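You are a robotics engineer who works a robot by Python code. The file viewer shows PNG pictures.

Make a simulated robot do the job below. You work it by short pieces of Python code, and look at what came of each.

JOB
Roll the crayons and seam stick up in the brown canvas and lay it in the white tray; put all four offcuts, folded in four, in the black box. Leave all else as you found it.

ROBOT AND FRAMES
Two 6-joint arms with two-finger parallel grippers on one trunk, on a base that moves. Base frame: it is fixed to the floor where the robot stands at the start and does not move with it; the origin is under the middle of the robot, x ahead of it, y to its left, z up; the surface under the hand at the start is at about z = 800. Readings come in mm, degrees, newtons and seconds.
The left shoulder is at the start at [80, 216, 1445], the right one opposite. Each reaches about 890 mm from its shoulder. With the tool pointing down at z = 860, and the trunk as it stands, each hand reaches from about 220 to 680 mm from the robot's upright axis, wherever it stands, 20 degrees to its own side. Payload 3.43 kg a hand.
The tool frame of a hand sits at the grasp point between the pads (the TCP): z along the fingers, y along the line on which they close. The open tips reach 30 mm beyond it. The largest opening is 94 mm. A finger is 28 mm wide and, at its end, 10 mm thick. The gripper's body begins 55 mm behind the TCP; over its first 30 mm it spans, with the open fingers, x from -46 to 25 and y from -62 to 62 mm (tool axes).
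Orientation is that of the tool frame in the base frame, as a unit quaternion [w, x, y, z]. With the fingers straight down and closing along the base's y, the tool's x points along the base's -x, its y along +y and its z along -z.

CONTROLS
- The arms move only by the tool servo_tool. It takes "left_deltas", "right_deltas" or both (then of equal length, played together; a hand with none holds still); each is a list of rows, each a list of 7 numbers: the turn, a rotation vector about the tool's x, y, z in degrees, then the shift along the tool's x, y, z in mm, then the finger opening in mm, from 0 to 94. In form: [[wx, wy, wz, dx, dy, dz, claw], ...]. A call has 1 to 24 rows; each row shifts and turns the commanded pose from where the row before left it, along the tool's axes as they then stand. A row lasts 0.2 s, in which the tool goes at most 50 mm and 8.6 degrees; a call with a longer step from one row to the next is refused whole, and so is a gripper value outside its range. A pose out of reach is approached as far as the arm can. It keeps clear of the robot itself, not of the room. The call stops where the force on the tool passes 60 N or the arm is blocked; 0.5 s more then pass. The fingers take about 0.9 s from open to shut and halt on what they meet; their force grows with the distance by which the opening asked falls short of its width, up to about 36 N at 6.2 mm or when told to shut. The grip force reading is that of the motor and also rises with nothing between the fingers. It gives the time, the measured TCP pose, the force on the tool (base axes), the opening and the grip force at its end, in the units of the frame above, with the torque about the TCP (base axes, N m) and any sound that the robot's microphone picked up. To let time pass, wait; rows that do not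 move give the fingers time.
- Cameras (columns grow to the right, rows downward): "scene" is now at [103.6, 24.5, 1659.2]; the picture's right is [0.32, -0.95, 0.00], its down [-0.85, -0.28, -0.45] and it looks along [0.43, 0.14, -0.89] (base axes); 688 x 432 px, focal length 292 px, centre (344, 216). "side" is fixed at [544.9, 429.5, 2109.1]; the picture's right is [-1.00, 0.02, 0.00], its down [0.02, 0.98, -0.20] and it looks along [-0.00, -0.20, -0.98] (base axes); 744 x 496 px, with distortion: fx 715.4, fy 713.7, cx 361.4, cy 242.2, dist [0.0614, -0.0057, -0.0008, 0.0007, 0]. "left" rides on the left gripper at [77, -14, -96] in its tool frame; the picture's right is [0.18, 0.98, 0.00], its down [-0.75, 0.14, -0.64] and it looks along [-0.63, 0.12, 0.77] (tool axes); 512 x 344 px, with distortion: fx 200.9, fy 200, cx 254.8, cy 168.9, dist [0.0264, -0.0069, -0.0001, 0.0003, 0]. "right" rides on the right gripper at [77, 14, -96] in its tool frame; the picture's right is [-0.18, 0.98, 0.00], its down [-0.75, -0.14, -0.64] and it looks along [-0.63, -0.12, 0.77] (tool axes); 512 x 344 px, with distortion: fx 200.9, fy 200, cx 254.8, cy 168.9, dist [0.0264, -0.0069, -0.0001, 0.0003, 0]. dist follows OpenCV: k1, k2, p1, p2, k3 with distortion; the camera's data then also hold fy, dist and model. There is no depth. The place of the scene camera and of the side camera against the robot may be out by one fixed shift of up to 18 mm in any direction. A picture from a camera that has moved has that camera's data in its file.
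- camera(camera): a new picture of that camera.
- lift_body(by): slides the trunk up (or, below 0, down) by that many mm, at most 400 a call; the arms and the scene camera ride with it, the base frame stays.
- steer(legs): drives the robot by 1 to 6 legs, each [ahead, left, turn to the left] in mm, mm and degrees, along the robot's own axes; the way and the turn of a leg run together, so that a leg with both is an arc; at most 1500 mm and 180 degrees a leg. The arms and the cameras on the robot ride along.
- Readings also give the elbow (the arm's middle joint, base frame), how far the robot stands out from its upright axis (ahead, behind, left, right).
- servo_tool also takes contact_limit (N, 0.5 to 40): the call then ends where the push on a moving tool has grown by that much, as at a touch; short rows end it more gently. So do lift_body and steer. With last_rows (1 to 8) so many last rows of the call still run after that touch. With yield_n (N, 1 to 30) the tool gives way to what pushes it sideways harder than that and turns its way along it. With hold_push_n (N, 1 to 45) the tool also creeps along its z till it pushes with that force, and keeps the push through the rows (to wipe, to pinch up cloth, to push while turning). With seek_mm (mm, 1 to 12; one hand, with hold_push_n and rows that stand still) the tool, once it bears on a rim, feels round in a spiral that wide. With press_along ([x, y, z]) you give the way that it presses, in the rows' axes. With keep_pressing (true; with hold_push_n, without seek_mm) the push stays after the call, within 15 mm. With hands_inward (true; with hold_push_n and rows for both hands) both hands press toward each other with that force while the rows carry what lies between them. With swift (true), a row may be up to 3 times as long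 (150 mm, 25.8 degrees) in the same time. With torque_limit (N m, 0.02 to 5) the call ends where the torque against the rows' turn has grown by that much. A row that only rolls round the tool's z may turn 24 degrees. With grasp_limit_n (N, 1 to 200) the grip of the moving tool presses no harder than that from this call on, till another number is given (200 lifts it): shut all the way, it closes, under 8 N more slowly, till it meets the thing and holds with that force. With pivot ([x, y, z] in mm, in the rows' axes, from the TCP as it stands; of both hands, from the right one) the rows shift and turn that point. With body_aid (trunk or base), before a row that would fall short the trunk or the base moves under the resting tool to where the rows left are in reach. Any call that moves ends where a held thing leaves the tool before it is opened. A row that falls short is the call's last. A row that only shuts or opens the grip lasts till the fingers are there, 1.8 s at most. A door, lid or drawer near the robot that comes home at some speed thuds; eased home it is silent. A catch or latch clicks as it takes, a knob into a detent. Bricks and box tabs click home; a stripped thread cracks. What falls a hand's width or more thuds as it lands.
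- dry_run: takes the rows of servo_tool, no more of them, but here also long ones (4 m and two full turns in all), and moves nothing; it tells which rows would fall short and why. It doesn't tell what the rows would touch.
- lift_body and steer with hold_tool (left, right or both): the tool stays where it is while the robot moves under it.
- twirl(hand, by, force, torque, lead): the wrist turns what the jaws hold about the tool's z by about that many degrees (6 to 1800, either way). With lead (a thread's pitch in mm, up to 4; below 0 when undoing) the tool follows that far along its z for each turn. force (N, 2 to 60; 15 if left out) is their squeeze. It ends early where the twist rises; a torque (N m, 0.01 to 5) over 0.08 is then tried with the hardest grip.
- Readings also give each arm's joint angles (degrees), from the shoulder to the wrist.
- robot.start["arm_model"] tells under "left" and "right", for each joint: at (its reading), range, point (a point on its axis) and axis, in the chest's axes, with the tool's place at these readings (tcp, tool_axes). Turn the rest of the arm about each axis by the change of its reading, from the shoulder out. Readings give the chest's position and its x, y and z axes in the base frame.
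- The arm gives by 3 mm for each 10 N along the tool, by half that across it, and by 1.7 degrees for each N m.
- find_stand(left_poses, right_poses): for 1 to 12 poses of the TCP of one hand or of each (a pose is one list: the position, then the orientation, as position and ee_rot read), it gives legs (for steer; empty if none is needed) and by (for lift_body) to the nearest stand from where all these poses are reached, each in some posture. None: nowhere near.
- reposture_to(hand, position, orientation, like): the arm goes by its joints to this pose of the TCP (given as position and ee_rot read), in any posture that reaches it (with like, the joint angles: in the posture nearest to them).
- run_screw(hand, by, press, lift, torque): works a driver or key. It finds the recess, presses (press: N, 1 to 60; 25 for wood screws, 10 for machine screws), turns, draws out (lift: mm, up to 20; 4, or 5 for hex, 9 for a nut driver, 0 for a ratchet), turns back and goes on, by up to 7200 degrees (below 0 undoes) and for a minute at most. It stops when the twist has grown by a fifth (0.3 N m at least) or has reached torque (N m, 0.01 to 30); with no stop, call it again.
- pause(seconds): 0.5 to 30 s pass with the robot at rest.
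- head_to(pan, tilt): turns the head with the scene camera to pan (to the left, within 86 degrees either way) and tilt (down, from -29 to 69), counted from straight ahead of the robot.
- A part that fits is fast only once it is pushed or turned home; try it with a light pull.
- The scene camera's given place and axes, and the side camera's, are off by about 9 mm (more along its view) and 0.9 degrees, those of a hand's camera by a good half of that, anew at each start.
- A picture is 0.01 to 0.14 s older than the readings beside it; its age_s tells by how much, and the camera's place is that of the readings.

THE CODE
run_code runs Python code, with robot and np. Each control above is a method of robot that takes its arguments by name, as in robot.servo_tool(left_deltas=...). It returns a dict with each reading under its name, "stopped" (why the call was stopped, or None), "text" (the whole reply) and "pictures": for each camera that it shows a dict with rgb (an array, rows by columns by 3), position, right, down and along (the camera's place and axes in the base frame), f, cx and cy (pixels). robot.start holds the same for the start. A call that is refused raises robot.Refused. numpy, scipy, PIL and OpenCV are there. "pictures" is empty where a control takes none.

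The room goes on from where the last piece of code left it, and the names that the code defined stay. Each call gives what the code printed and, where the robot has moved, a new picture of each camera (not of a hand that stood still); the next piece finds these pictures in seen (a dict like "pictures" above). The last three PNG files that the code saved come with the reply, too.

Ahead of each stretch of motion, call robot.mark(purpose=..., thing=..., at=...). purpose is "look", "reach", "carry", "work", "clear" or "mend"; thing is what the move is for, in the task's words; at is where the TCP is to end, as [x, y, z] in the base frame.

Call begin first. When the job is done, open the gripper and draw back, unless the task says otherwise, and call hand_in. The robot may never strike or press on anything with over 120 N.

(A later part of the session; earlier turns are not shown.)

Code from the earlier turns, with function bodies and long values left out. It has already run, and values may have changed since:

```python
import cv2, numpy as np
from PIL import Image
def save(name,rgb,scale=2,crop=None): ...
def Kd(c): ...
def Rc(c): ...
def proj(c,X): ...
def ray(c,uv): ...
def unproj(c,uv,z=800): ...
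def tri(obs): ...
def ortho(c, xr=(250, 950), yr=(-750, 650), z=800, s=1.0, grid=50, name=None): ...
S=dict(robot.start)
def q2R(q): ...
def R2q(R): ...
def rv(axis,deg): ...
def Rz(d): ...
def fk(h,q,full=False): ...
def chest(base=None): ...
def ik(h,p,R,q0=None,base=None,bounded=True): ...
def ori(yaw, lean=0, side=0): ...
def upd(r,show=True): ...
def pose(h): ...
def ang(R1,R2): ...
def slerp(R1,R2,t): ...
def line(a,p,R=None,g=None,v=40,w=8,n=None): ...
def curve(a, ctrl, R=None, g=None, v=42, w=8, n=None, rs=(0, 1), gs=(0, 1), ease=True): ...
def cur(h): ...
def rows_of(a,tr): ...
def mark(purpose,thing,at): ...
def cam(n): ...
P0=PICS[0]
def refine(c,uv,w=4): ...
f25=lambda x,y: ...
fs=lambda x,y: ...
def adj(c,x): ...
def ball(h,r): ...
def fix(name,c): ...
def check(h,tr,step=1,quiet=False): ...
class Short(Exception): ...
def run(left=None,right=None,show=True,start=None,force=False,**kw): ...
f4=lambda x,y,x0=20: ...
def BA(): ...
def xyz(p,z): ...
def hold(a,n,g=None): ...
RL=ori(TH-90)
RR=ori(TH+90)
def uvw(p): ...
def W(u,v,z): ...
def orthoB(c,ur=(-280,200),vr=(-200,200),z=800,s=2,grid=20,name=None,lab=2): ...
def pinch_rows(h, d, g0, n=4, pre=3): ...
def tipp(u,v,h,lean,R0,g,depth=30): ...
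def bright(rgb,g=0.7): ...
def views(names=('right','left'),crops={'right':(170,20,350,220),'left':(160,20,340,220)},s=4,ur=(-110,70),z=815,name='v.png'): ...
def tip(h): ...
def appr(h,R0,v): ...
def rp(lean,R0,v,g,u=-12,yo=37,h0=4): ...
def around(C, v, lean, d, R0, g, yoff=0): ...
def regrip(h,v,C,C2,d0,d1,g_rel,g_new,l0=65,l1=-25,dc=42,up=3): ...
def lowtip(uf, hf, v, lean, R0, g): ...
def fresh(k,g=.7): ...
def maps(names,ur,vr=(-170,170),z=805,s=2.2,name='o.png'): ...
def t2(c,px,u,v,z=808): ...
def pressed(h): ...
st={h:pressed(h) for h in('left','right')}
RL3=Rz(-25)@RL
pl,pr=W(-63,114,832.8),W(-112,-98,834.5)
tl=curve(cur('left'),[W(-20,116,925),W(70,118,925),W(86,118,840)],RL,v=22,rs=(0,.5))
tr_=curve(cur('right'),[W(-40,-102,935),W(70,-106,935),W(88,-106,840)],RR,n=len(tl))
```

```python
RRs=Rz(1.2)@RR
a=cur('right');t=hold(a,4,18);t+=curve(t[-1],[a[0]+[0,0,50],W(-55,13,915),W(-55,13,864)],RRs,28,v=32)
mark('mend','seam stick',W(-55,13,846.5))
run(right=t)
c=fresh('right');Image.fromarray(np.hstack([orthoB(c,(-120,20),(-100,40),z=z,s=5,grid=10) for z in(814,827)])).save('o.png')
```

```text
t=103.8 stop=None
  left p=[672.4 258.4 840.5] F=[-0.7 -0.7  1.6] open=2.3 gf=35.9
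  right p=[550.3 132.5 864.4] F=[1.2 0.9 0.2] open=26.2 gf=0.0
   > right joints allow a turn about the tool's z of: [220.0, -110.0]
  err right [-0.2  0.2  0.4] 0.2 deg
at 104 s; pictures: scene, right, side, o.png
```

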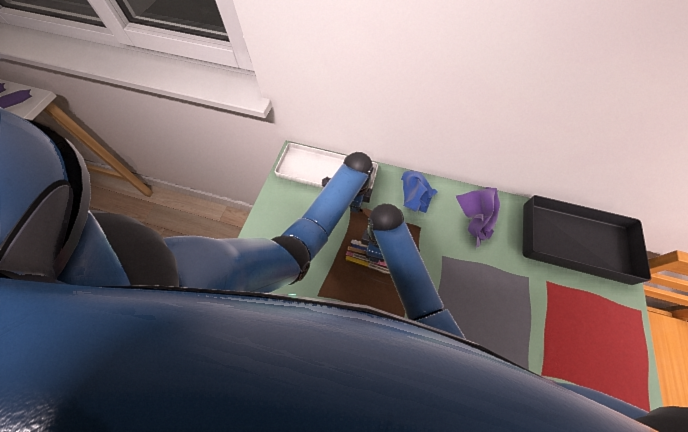

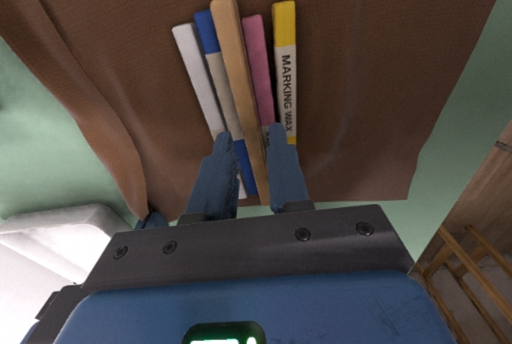

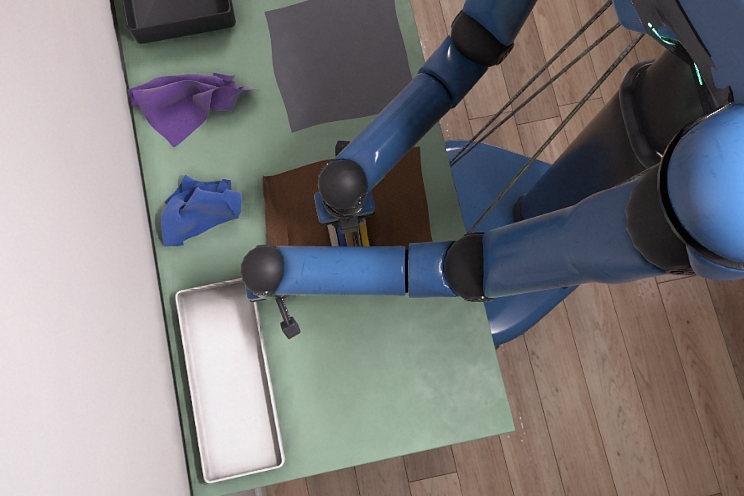

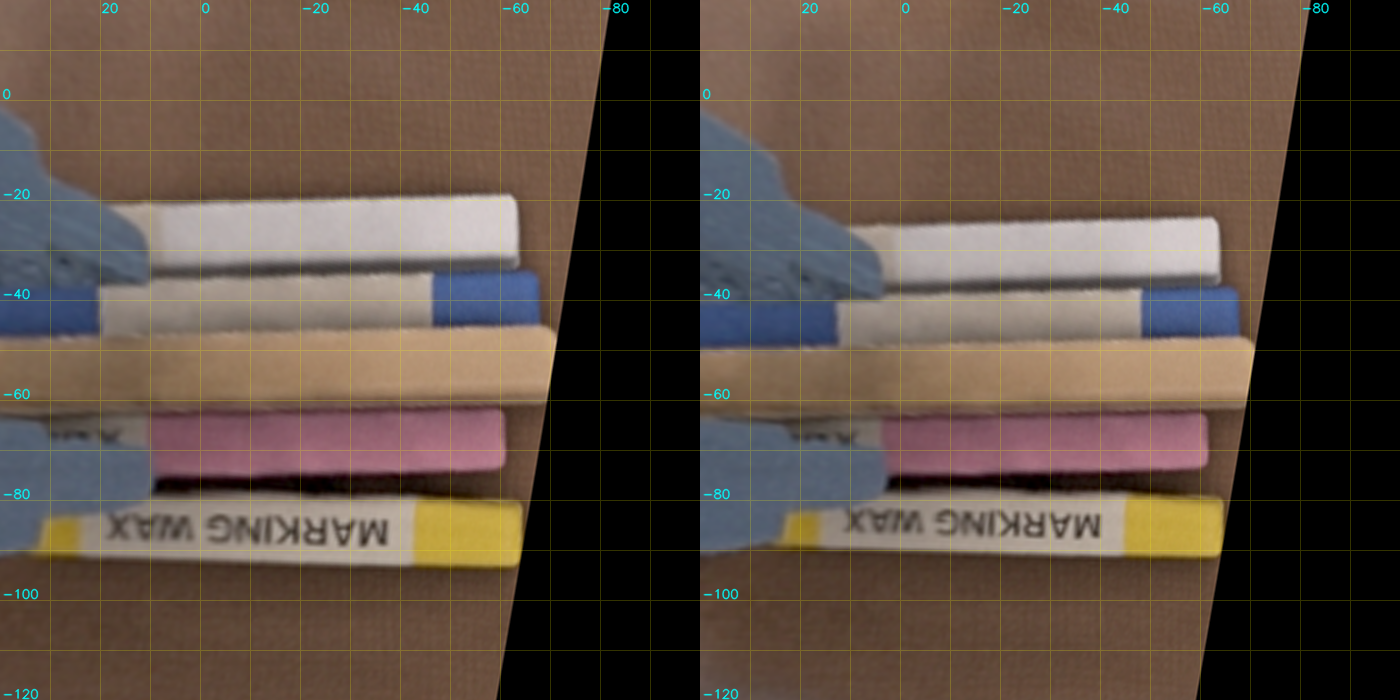

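```python
mark('mend','seam stick',W(-13,17,847))
run(right=line(cur('right'),W(-56,13,846.8),n=3),show=False)
run(right=hold(cur('right'),1,0),grasp_limit_n=14)
a=cur('right');t=line(a,W(-63,13,847.3),n=2);t+=curve(t[-1],[W(-61,14,885),W(-12,17,890),W(-12.5,17,853)],v=16);t+=line(t[-1],W(-12.7,17,847.2),n=2)
run(right=t)
c=fresh('right');Image.fromarray(np.hstack([orthoB(c,(-120,20),(-100,40),z=z,s=5,grid=10) for z in(814,827)])).save('o.png')
```

```text
t=106.0 stop=None
  left p=[672.3 258.3 840.6] F=[-0.8 -0.6  1.7] open=2.3 gf=35.7
  right p=[549.7 132.  847.1] F=[-1.4  0.6  1.9] open=12.3 gf=11.6
   > right joints allow a turn about the tool's z of: [220.0, -110.0]
  err right [ 0.7  0.2 -0.2] 0.3 deg
t=108.6 stop=None
  left p=[672.3 258.3 840.6] F=[-0.6 -0.7  1.7] open=2.3 gf=35.9
  right p=[591.8 142.4 847.2] F=[0.7 1.2 1.1] open=12.3 gf=11.1
   > right joints allow a turn about the tool's z of: [230.0, -110.0]
  err right [ 0.1 -0.5  0. ] 0.0 deg
at 109 s; pictures: scene, right, side, o.png
```

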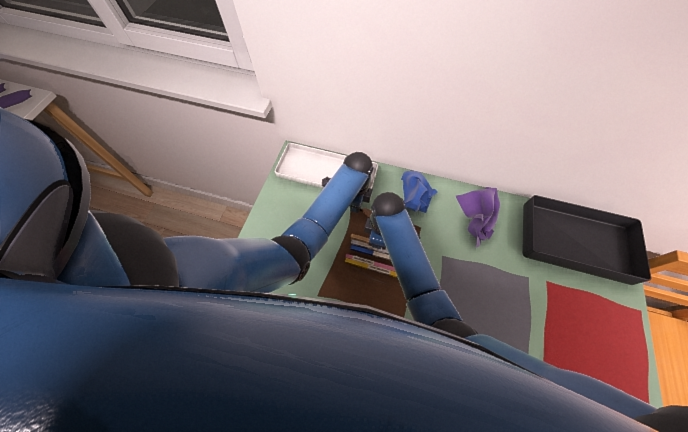

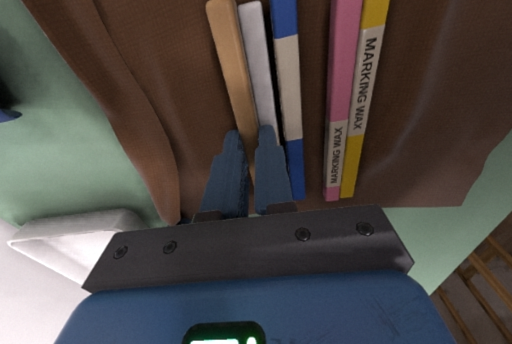

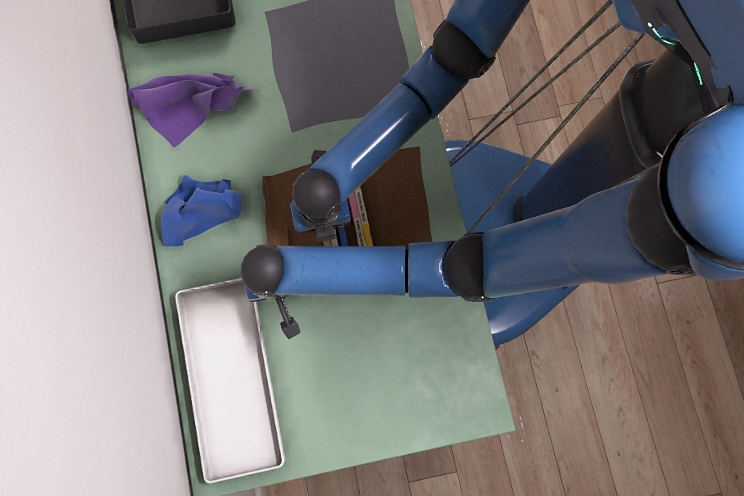

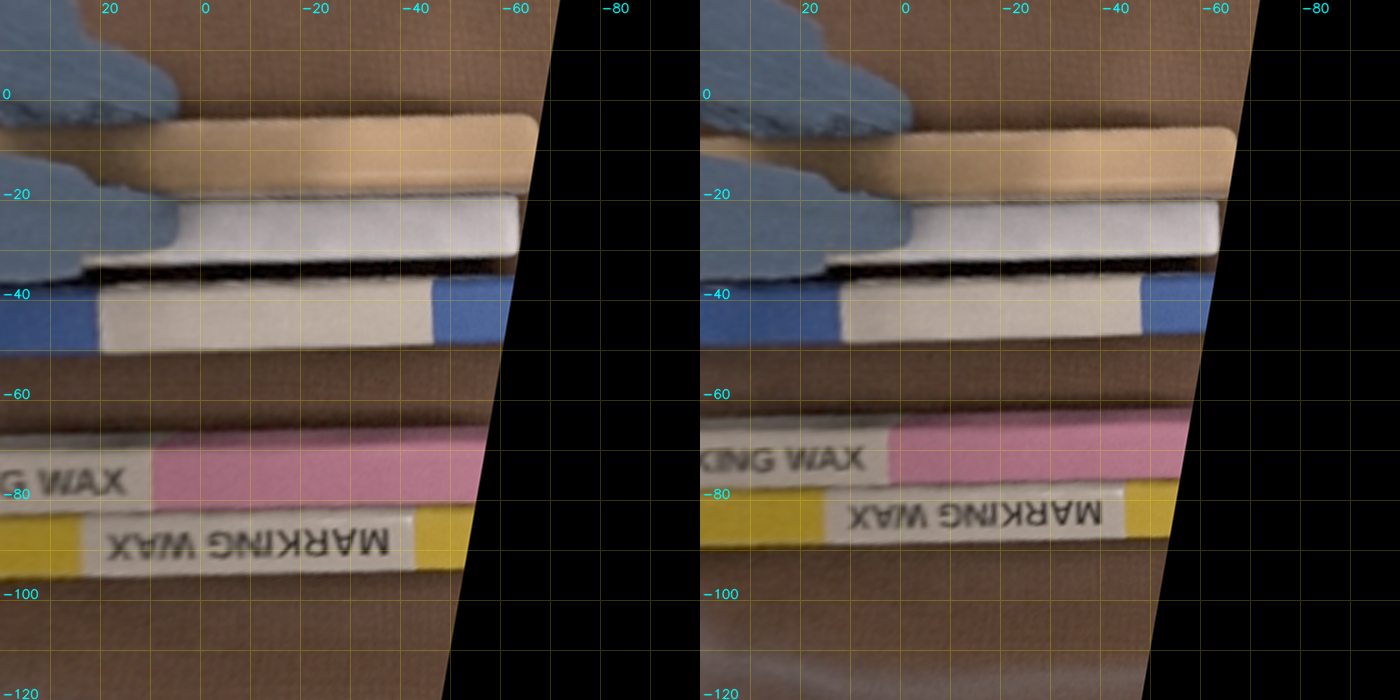

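```python
mark('mend','pink and yellow crayons',W(-35,17,859))
a=cur('right');t=hold(a,4,20);t+=curve(t[-1],[a[0]+[0,0,30],W(-82.5,17,885),W(-82.5,17,848)],g=38,v=18,gs=(.25,.6));t+=line(t[-1],W(-82.5,17,838.2),n=2)
run(right=t,show=False)
run(right=hold(cur('right'),1,0))
a=cur('right');t=curve(a,[a[0]+[0,0,40],W(-35,17,890),W(-35,17,864)],v=16);t+=line(t[-1],W(-35,17,859),n=2)
run(right=t)
c=fresh('right');Image.fromarray(np.hstack([orthoB(c,(-120,20),(-100,40),z=z,s=5,grid=10) for z in(827,835)])).save('o.png')
```

```text
t=117.2 stop=None
  left p=[672.3 258.3 840.6] F=[-0.7 -0.6  1.6] open=2.3 gf=35.5
  right p=[522.4 132.7 838.3] F=[0.1 1.4 0.9] open=25.3 gf=12.9
   > right joints allow a turn about the tool's z of: [220.0, -120.0]
  err right [-0.2  0.7  0.4] 0.0 deg
t=119.5 stop=None
  left p=[672.3 258.3 840.6] F=[-0.7 -0.6  1.6] open=2.3 gf=35.8
  right p=[570.3 138.9 859.1] F=[ 1.5  2.  -0.2] open=25.3 gf=13.2
   > right joints allow a turn about the tool's z of: [220.0, -110.0]
  err right [ 0.6 -0.5  0.1] 0.1 deg
at 120 s; pictures: scene, right, side, o.png
```

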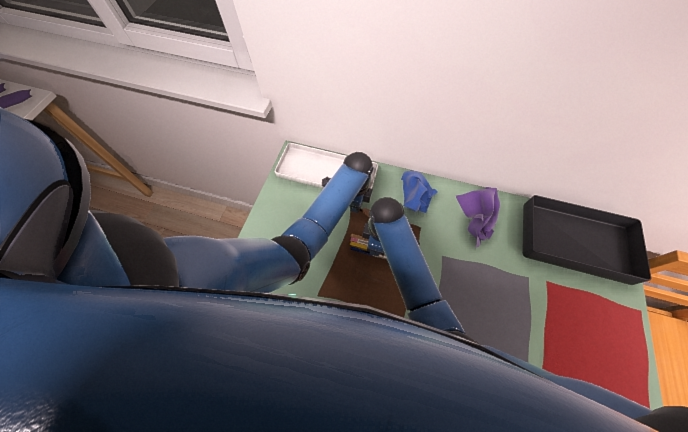

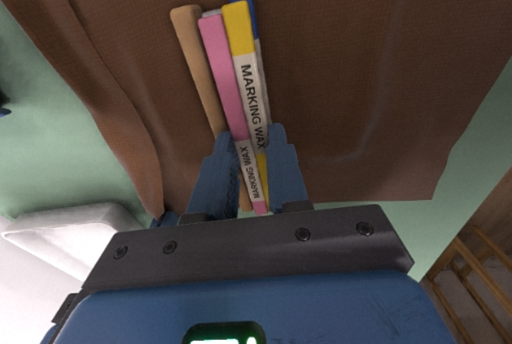

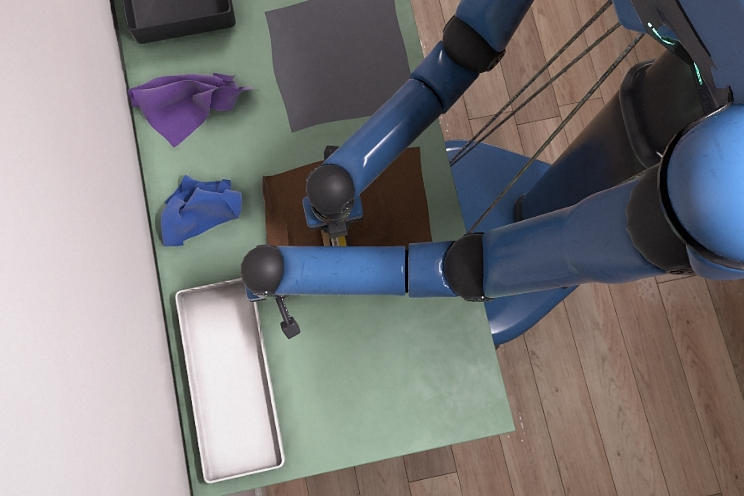

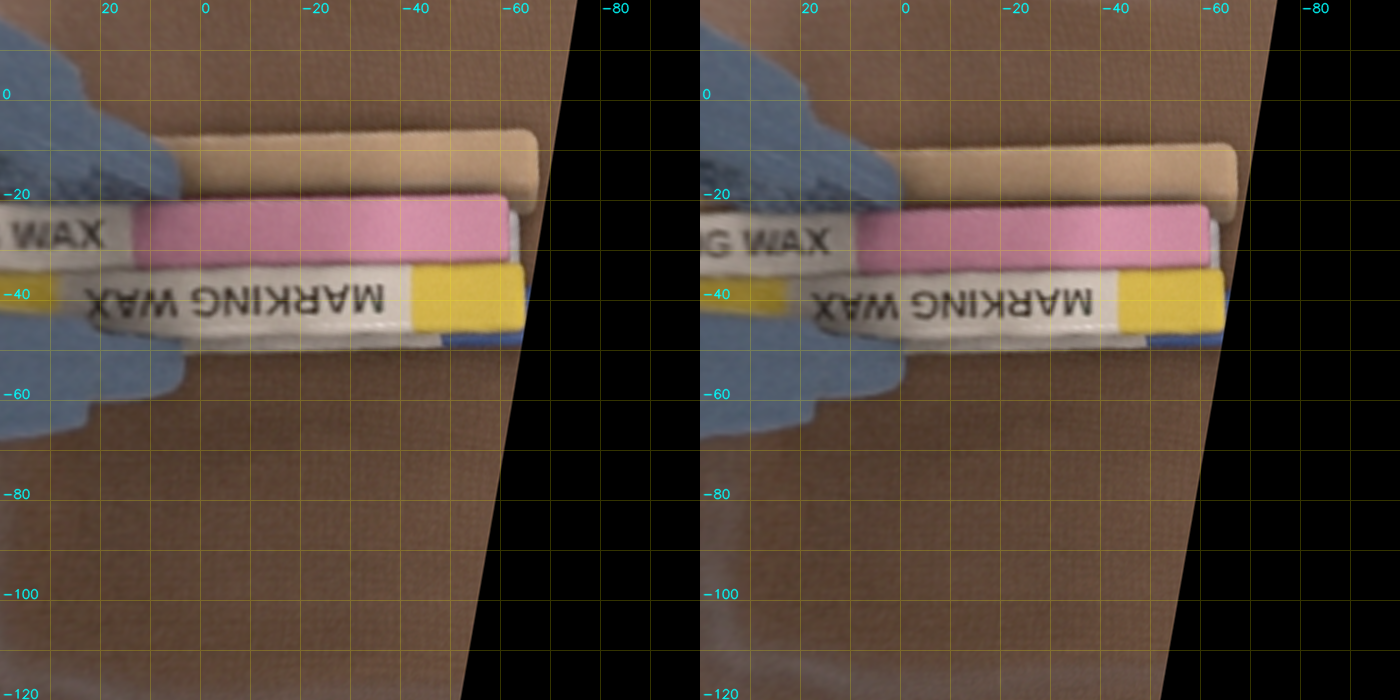

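```python
mark('reach','brown canvas, far edge',W(76,-72,850))
a=cur('right');t=hold(a,4,32);t+=curve(t[-1],[a[0]+[0,0,35],W(70,-70,895),W(74,-72,856)],RR,34,v=28)
run(right=t)
Image.fromarray(np.hstack([orthoB(fresh(k),(-70,130),(-130,140),z=803,s=2.8,grid=10) for k in('right','side')])).save('o.png')
save('a.png',fresh('right')['rgb'],4,(150,40,450,230))
```

```text
t=123.3 stop=None
  left p=[672.3 258.4 840.6] F=[-0.5 -0.4  1.5] open=2.3 gf=36.1
  right p=[691.2  67.8 855.8] F=[-0.8  2.3  1.2] open=35.1 gf=0.1
   > right joints allow a turn about the tool's z of: [240.0, -100.0]
  err right [-0.1 -0.8 -0.2] 0.6 deg
at 123 s; pictures: scene, right, side, o.png, a.png
```

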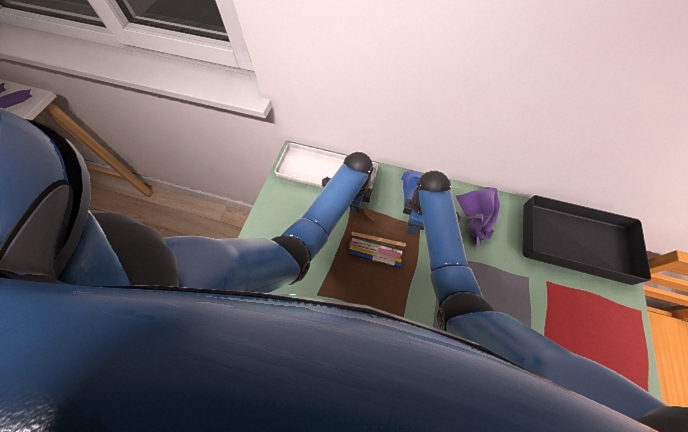

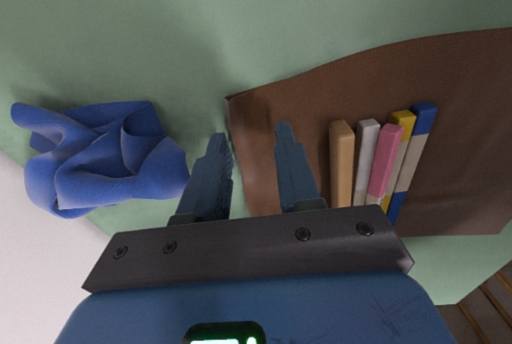

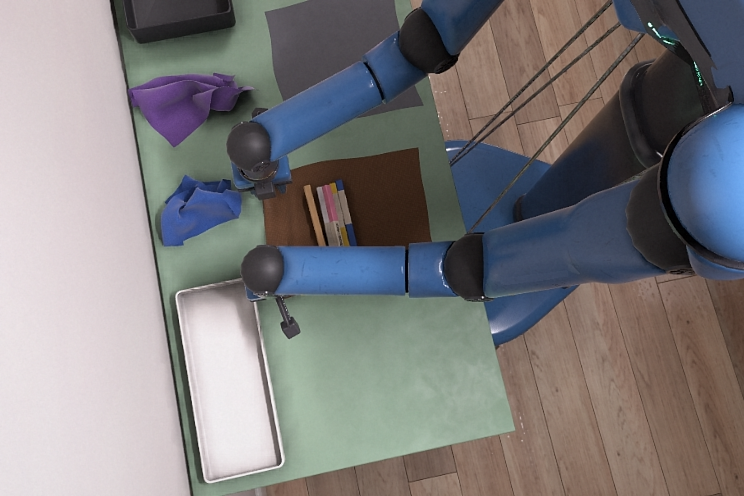

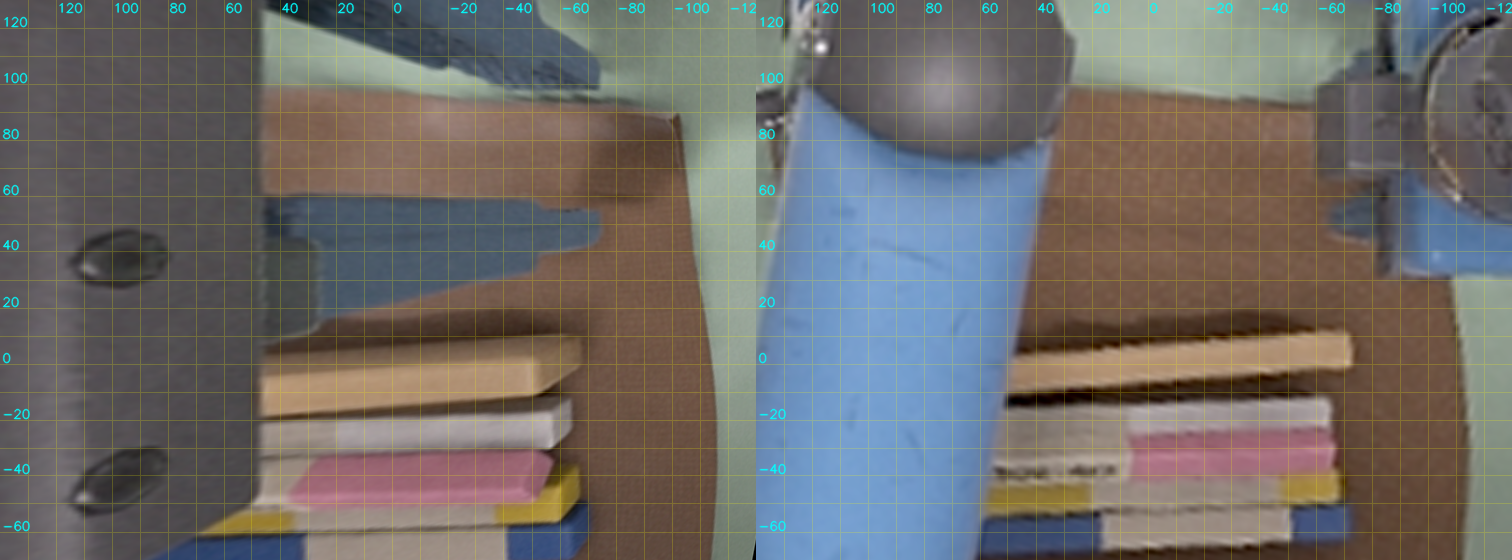

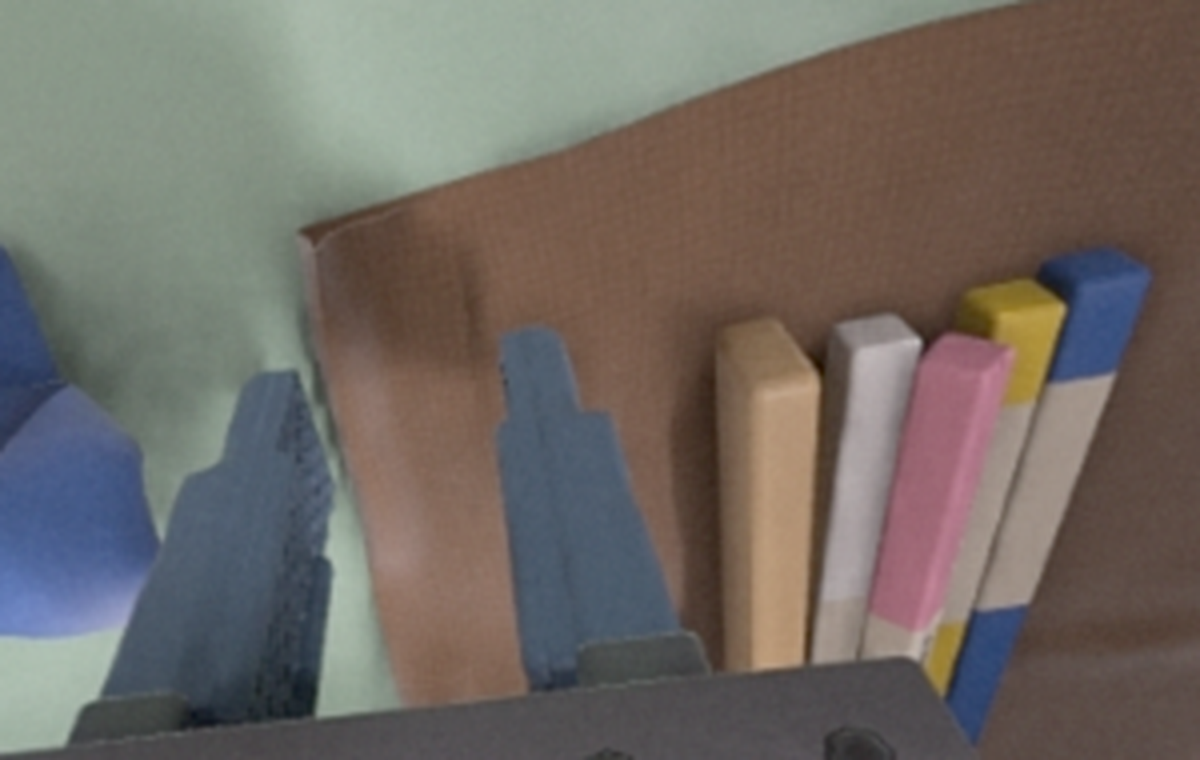

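```python
RRs=Rz(1.5)@RR
mark('mend','yellow and blue crayons',W(-96,15,844))
a=cur('right');t=curve(a,[W(40,-50,900),W(-76,15,895),W(-76,15,852)],RRs,40,v=32);t+=line(t[-1],W(-76,15,845.5),n=2)
run(right=t)
a=cur('right');t=hold(a,3)+line(a,xyz(W(-97,15,0),a[0][2]),n=5)
run(right=t,hold_push_n=3)
c=fresh('right');orthoB(c,(-120,20),(-100,40),z=814,s=5,grid=10,name='o.png')
```

```text
t=125.6 stop=None
  left p=[672.3 258.4 840.6] F=[-1.5 -0.6  1.2] open=2.3 gf=35.5
  right p=[529.3 132.5 844.3] F=[1.1 0.8 1.8] open=41.2 gf=0.0
   > right joints allow a turn about the tool's z of: [220.0, -120.0]
  err right [-0.2  1.5 -1.2] 0.4 deg
t=127.6 stop=None
  left p=[672.2 258.3 840.7] F=[-1.6 -0.7  1.2] open=2.3 gf=36.5
  right p=[509.6 128.1 843.4] F=[1.7 1.8 3.3] open=41.4 gf=0.7
   > right joints allow a turn about the tool's z of: [220.0, -120.0]
  err right [ 0.9  0.4 -0.9] 0.4 deg
at 128 s; pictures: scene, right, side, o.png
```

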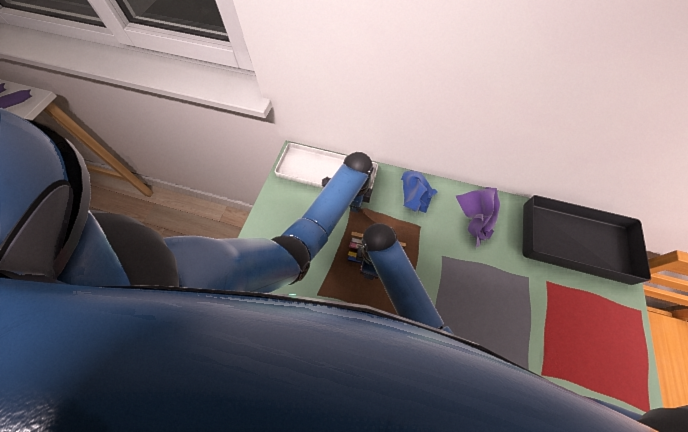

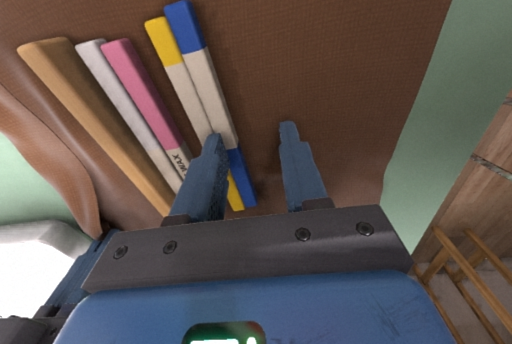

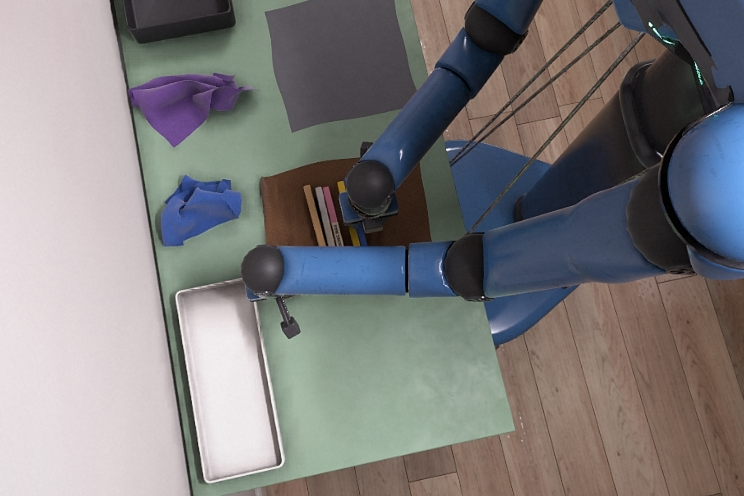

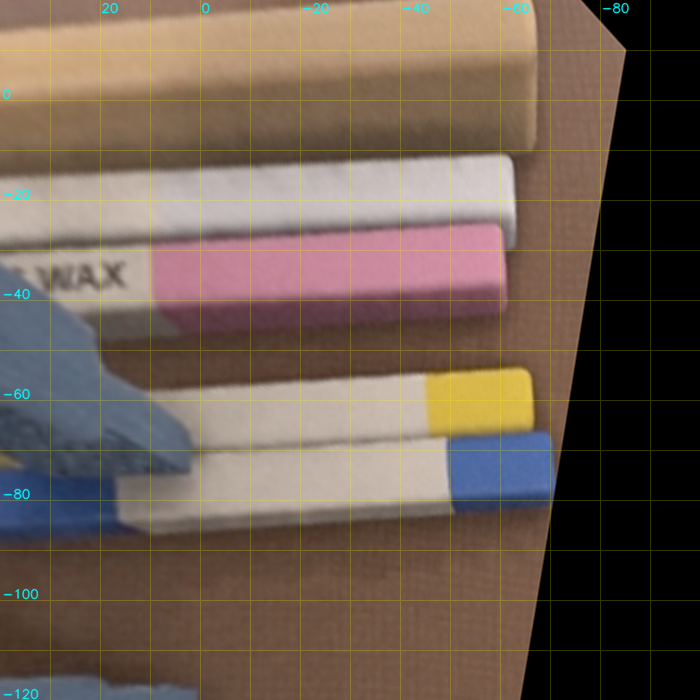

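```python
RRs=Rz(3.5)@RR
st=pressed('right');t=line(st,W(-95,16,850),n=1);t+=line(t[-1],W(-73,17,850),RRs,35,n=3);t+=line(t[-1],W(-73,17,834.3),n=3)
mark('mend','yellow and blue crayons',W(-31.5,17,847.6))
run(right=t,start={'right':st},show=False)
run(right=hold(cur('right'),1,0))
a=cur('right');t=curve(a,[a[0]+[0,0,32],W(-32,18,875),W(-32,18,853)],v=14);t+=line(t[-1],W(-31.8,18,847.7),n=2)
run(right=t)
c=fresh('right');orthoB(c,(-80,30),(-100,40),z=827,s=5,grid=10,name='o.png')
```

```text
t=134.7 stop=None
  left p=[672.3 258.4 840.7] F=[-1.6 -0.6  1.4] open=2.3 gf=36.0
  right p=[531.3 132.9 834.4] F=[1.5 1.3 1.8] open=25.3 gf=13.4
   > right joints allow a turn about the tool's z of: [220.0, -110.0]
  err right [0.3 0.  0.1] 0.2 deg
t=137.1 stop=None
  left p=[672.4 258.4 840.6] F=[-1.6 -0.6  1.3] open=2.3 gf=35.9
  right p=[572.8 141.4 848.3] F=[0.2 2.2 1.6] open=25.3 gf=13.3
   > right joints allow a turn about the tool's z of: [230.0, -110.0]
  err right [0.1 0.5 0.6] 0.2 deg
at 137 s; pictures: scene, right, side, o.png
```

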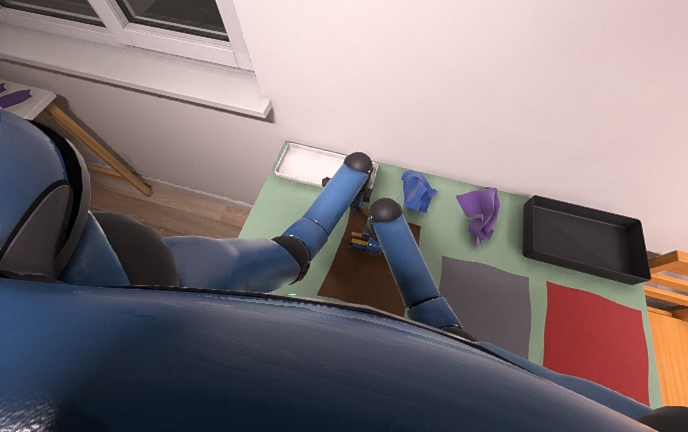

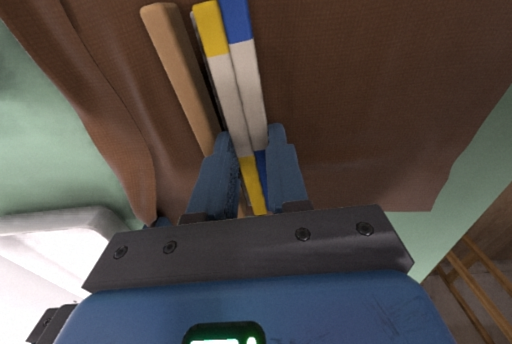

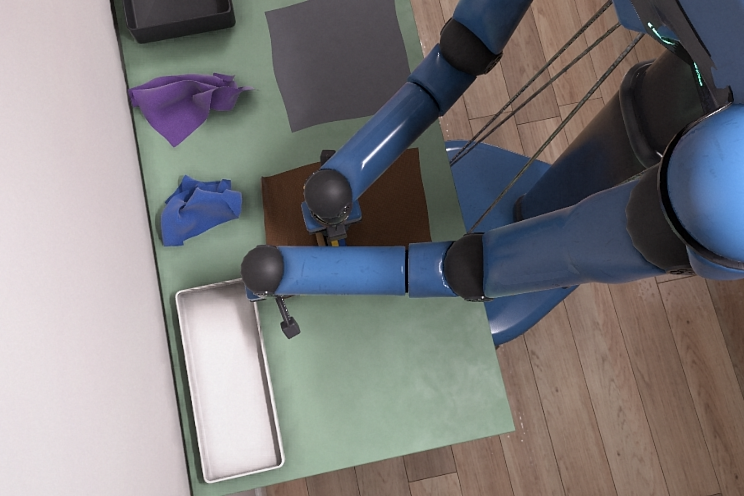

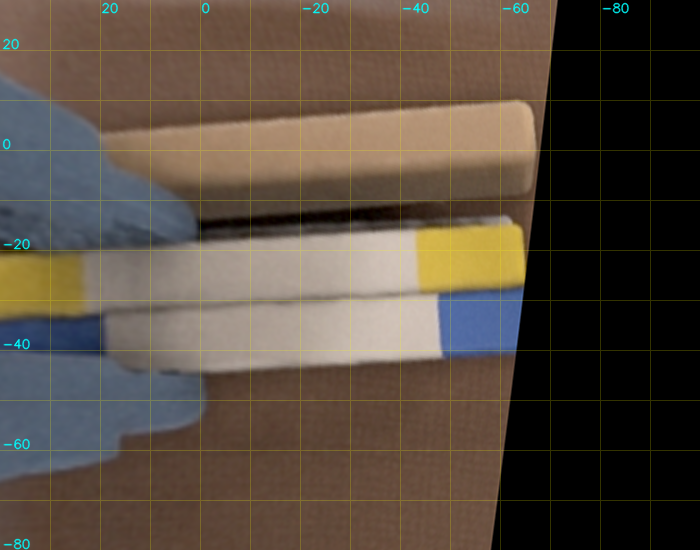

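```python
cs=fresh('side');print(uvw(unproj(cs,[(419,147),(262,177),(427,200),(430,238)],801)))
print('orig',uvw(unproj(fix('side',P0['side']),[(430,137),(245,169),(440,190),(447,228),(458,263),(268,297)],801)))
mark('mend','crayons and seam stick, square the block',W(-20,17,833.5))
a=cur('right');t=line(a,W(-32,18,846.8),n=1);t+=line(t[-1],W(-33.3,18,846.8),g=30,n=2);t+=hold(t[-1],3)
t+=line(t[-1],W(-33,18,866),n=3);t+=line(t[-1],W(-21,17,866),g=66,n=3);t+=hold(t[-1],2);t+=line(t[-1],W(-21,17,833.8),g=64,n=4)
run(right=t,show=False)
run(right=hold(cur('right'),1,0),grasp_limit_n=18)
c=fresh('right');orthoB(c,(-80,30),(-100,40),z=827,s=5,grid=10,name='o.png')
```

```text
[[-221.9 -108.9  801. ]
 [  85.8 -103.9  801. ]
 [-216.    -2.2  801. ]
 [-206.7   71.5  801. ]]
orig [[-246.9 -124.9  801. ]
 [ 115.3 -125.4  801. ]
 [-244.4  -17.   801. ]
 [-242.2   58.4  801. ]
 [-248.6  128.   801. ]
 [ 111.   126.8  801. ]]
t=154.2 stop=None
  left p=[672.2 258.3 840.7] F=[-1.7 -0.5  1.3] open=2.3 gf=35.5
  right p=[583.4 141.  834. ] F=[0.2 1.  2.1] open=38.4 gf=15.3
   > right joints allow a turn about the tool's z of: [230.0, -110.0]
  err right [ 0.  -0.2  0.3] 0.2 deg
at 154 s; pictures: scene, right, side, o.png
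```

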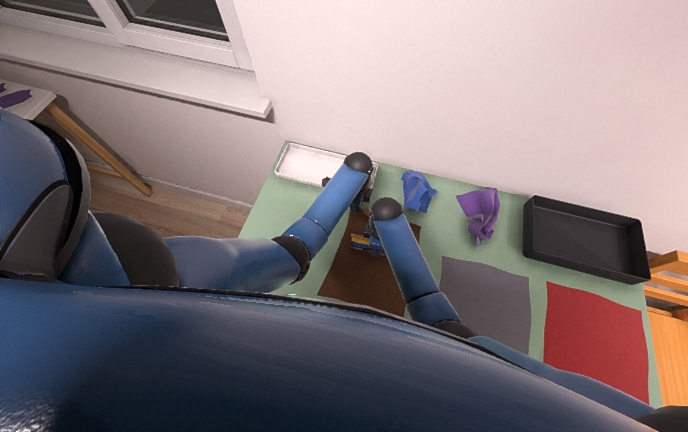

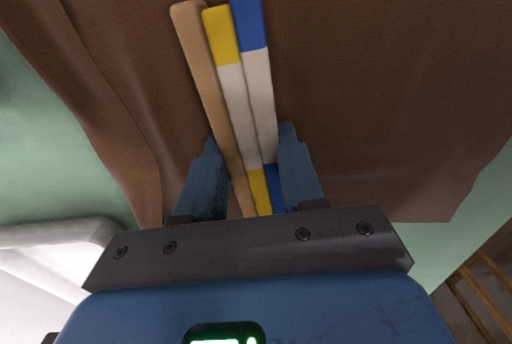

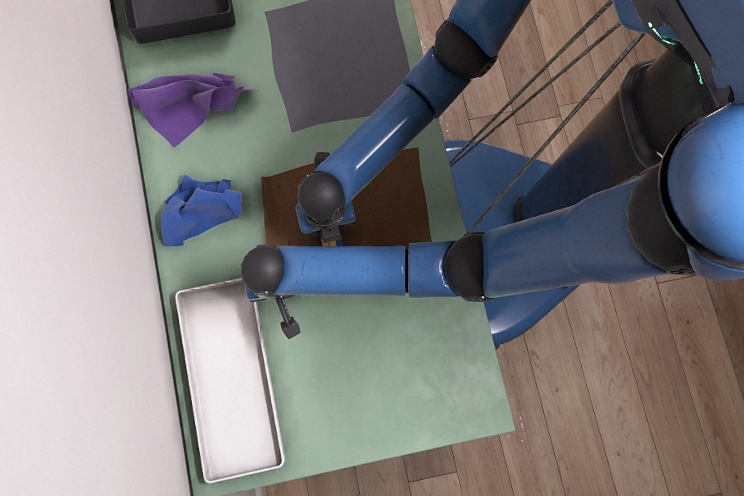

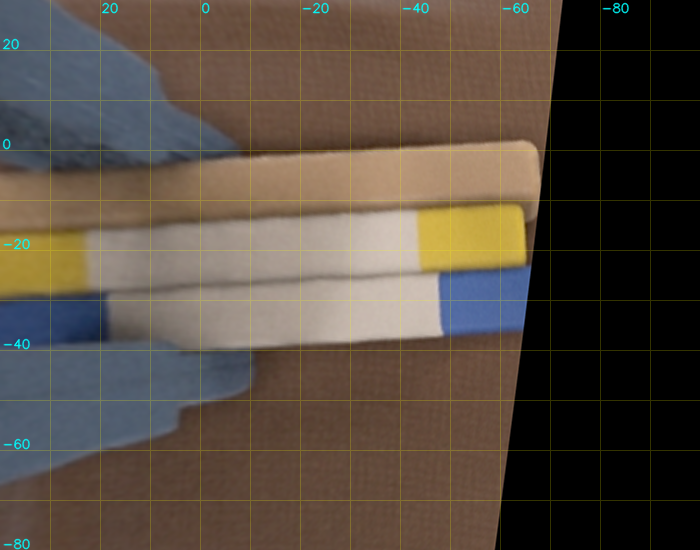

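```python
cr=fresh('right',.6)
save('a.png',cr['rgb'],5,(0,0,230,240))
Image.fromarray(np.hstack([orthoB(fresh(k,.6),(0,130),(-130,160),z=803,s=2.6,grid=10) for k in('right','side')])).save('o.png')
save('b.png',fresh('left',.6)['rgb'],5,(120,90,320,220))
```

```text
at 158 s; pictures: a.png, o.png, b.png
```

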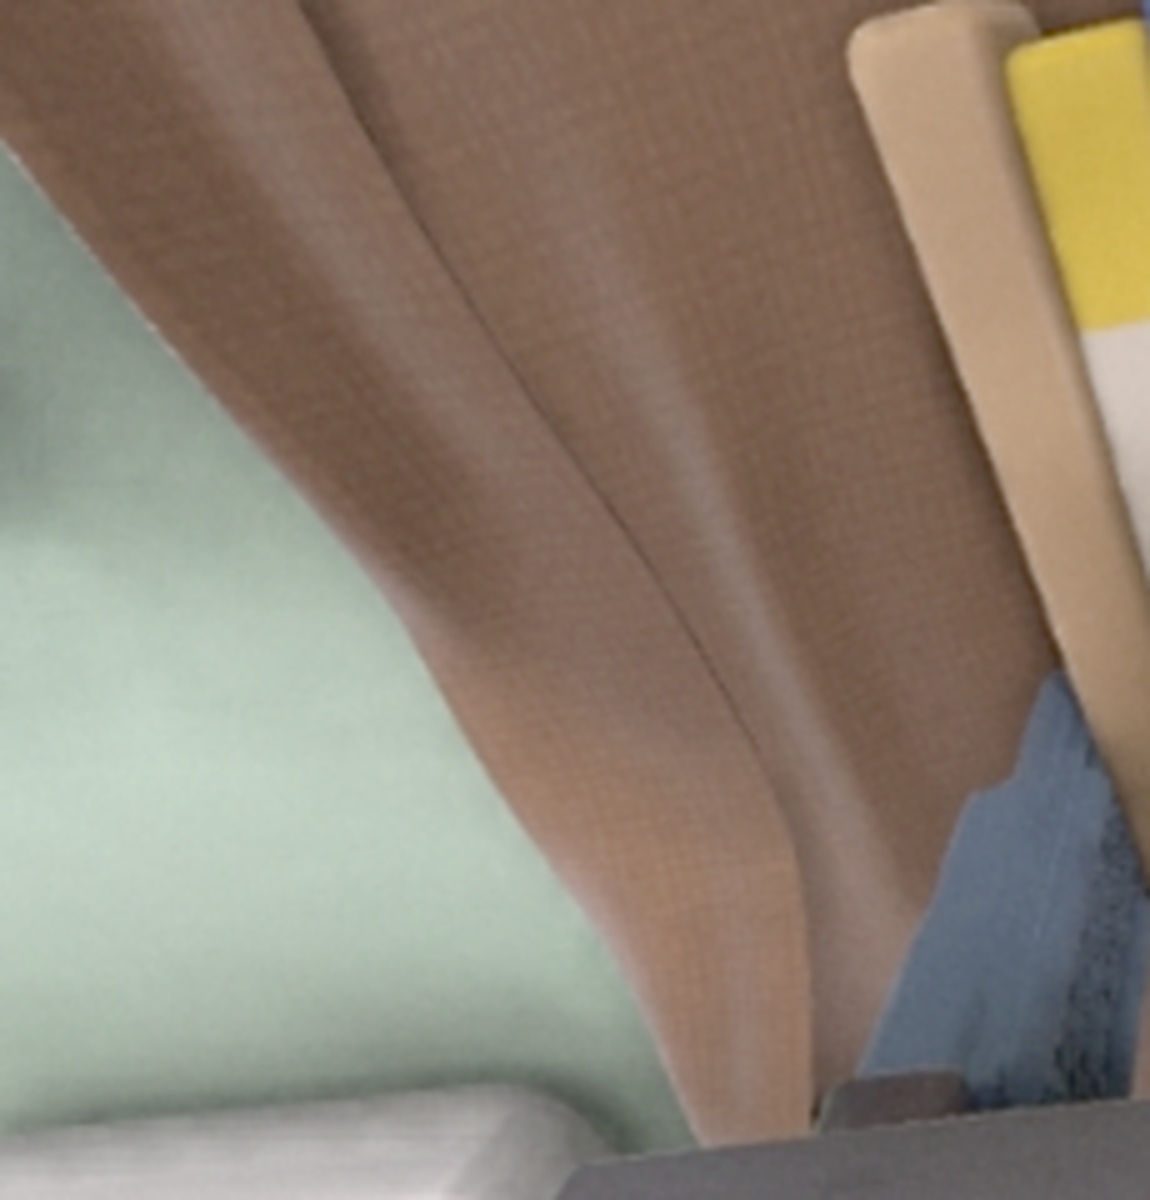

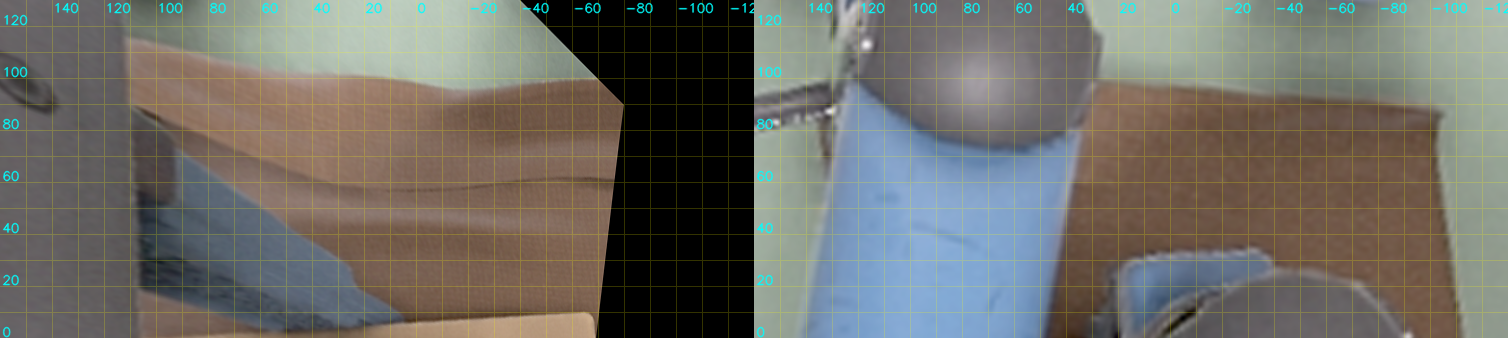

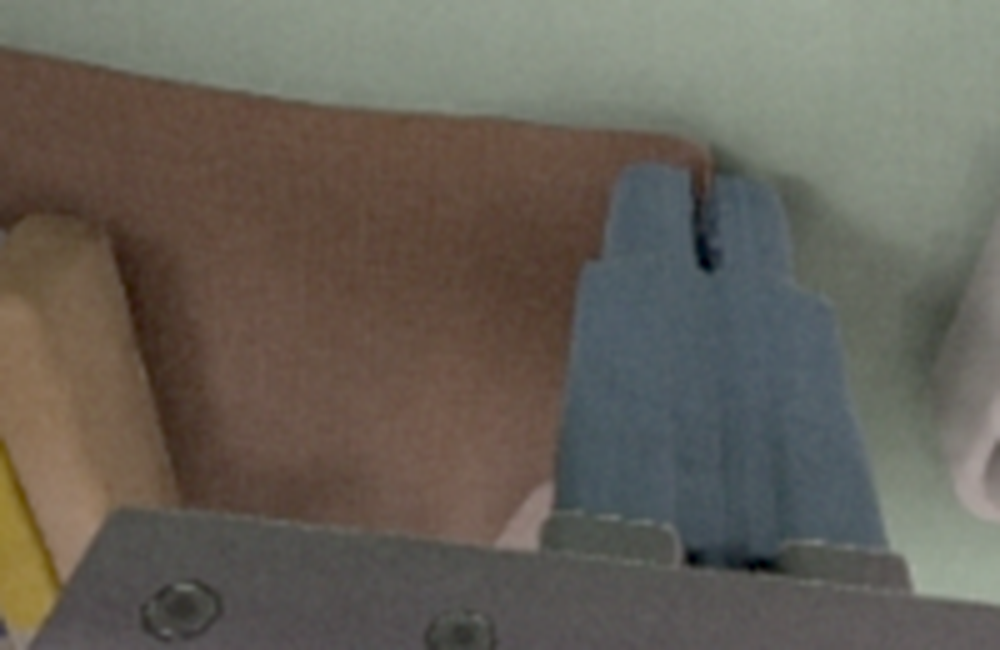

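```python
YW=-2.5
RR1=Rz(YW)@RR;RL1=Rz(YW)@RL
mark('mend','crayons and seam stick, square the block',W(0,17,834))
a=cur('right');t=line(a,a[0]+[0,0,4],n=1);t+=line(t[-1],W(0,17,838),RR1,n=3);t+=line(t[-1],W(0,17,833.9),n=2)
t+=hold(t[-1],4,50);t+=line(t[-1],W(0,17,868),n=3)
run(right=t,show=False)
mark('reach','brown canvas, far edge',W(70,-80,838))
a=cur('right');t=curve(a,[W(40,-40,885),W(69,-80,880),W(69,-80,842)],RR1,26,v=28)
run(right=t)
save('a.png',fresh('right',.6)['rgb'],4,(150,40,450,230))
Image.fromarray(np.hstack([orthoB(fresh(k,.6),(-60,130),(-130,160),z=803,s=2.6,grid=10) for k in('right','side')])).save('o.png')
```

```text
t=163.0 stop=None
  left p=[672.4 258.4 840.5] F=[-1.7 -0.4  1.3] open=2.3 gf=35.9
  right p=[688.   59.3 842. ] F=[-0.1  1.1  1.1] open=26.2 gf=0.0
   > right joints allow a turn about the tool's z of: [240.0, -100.0]
  err right [ 0.4 -0.6  0. ] 0.2 deg
at 163 s; pictures: scene, right, side, a.png, o.png
```

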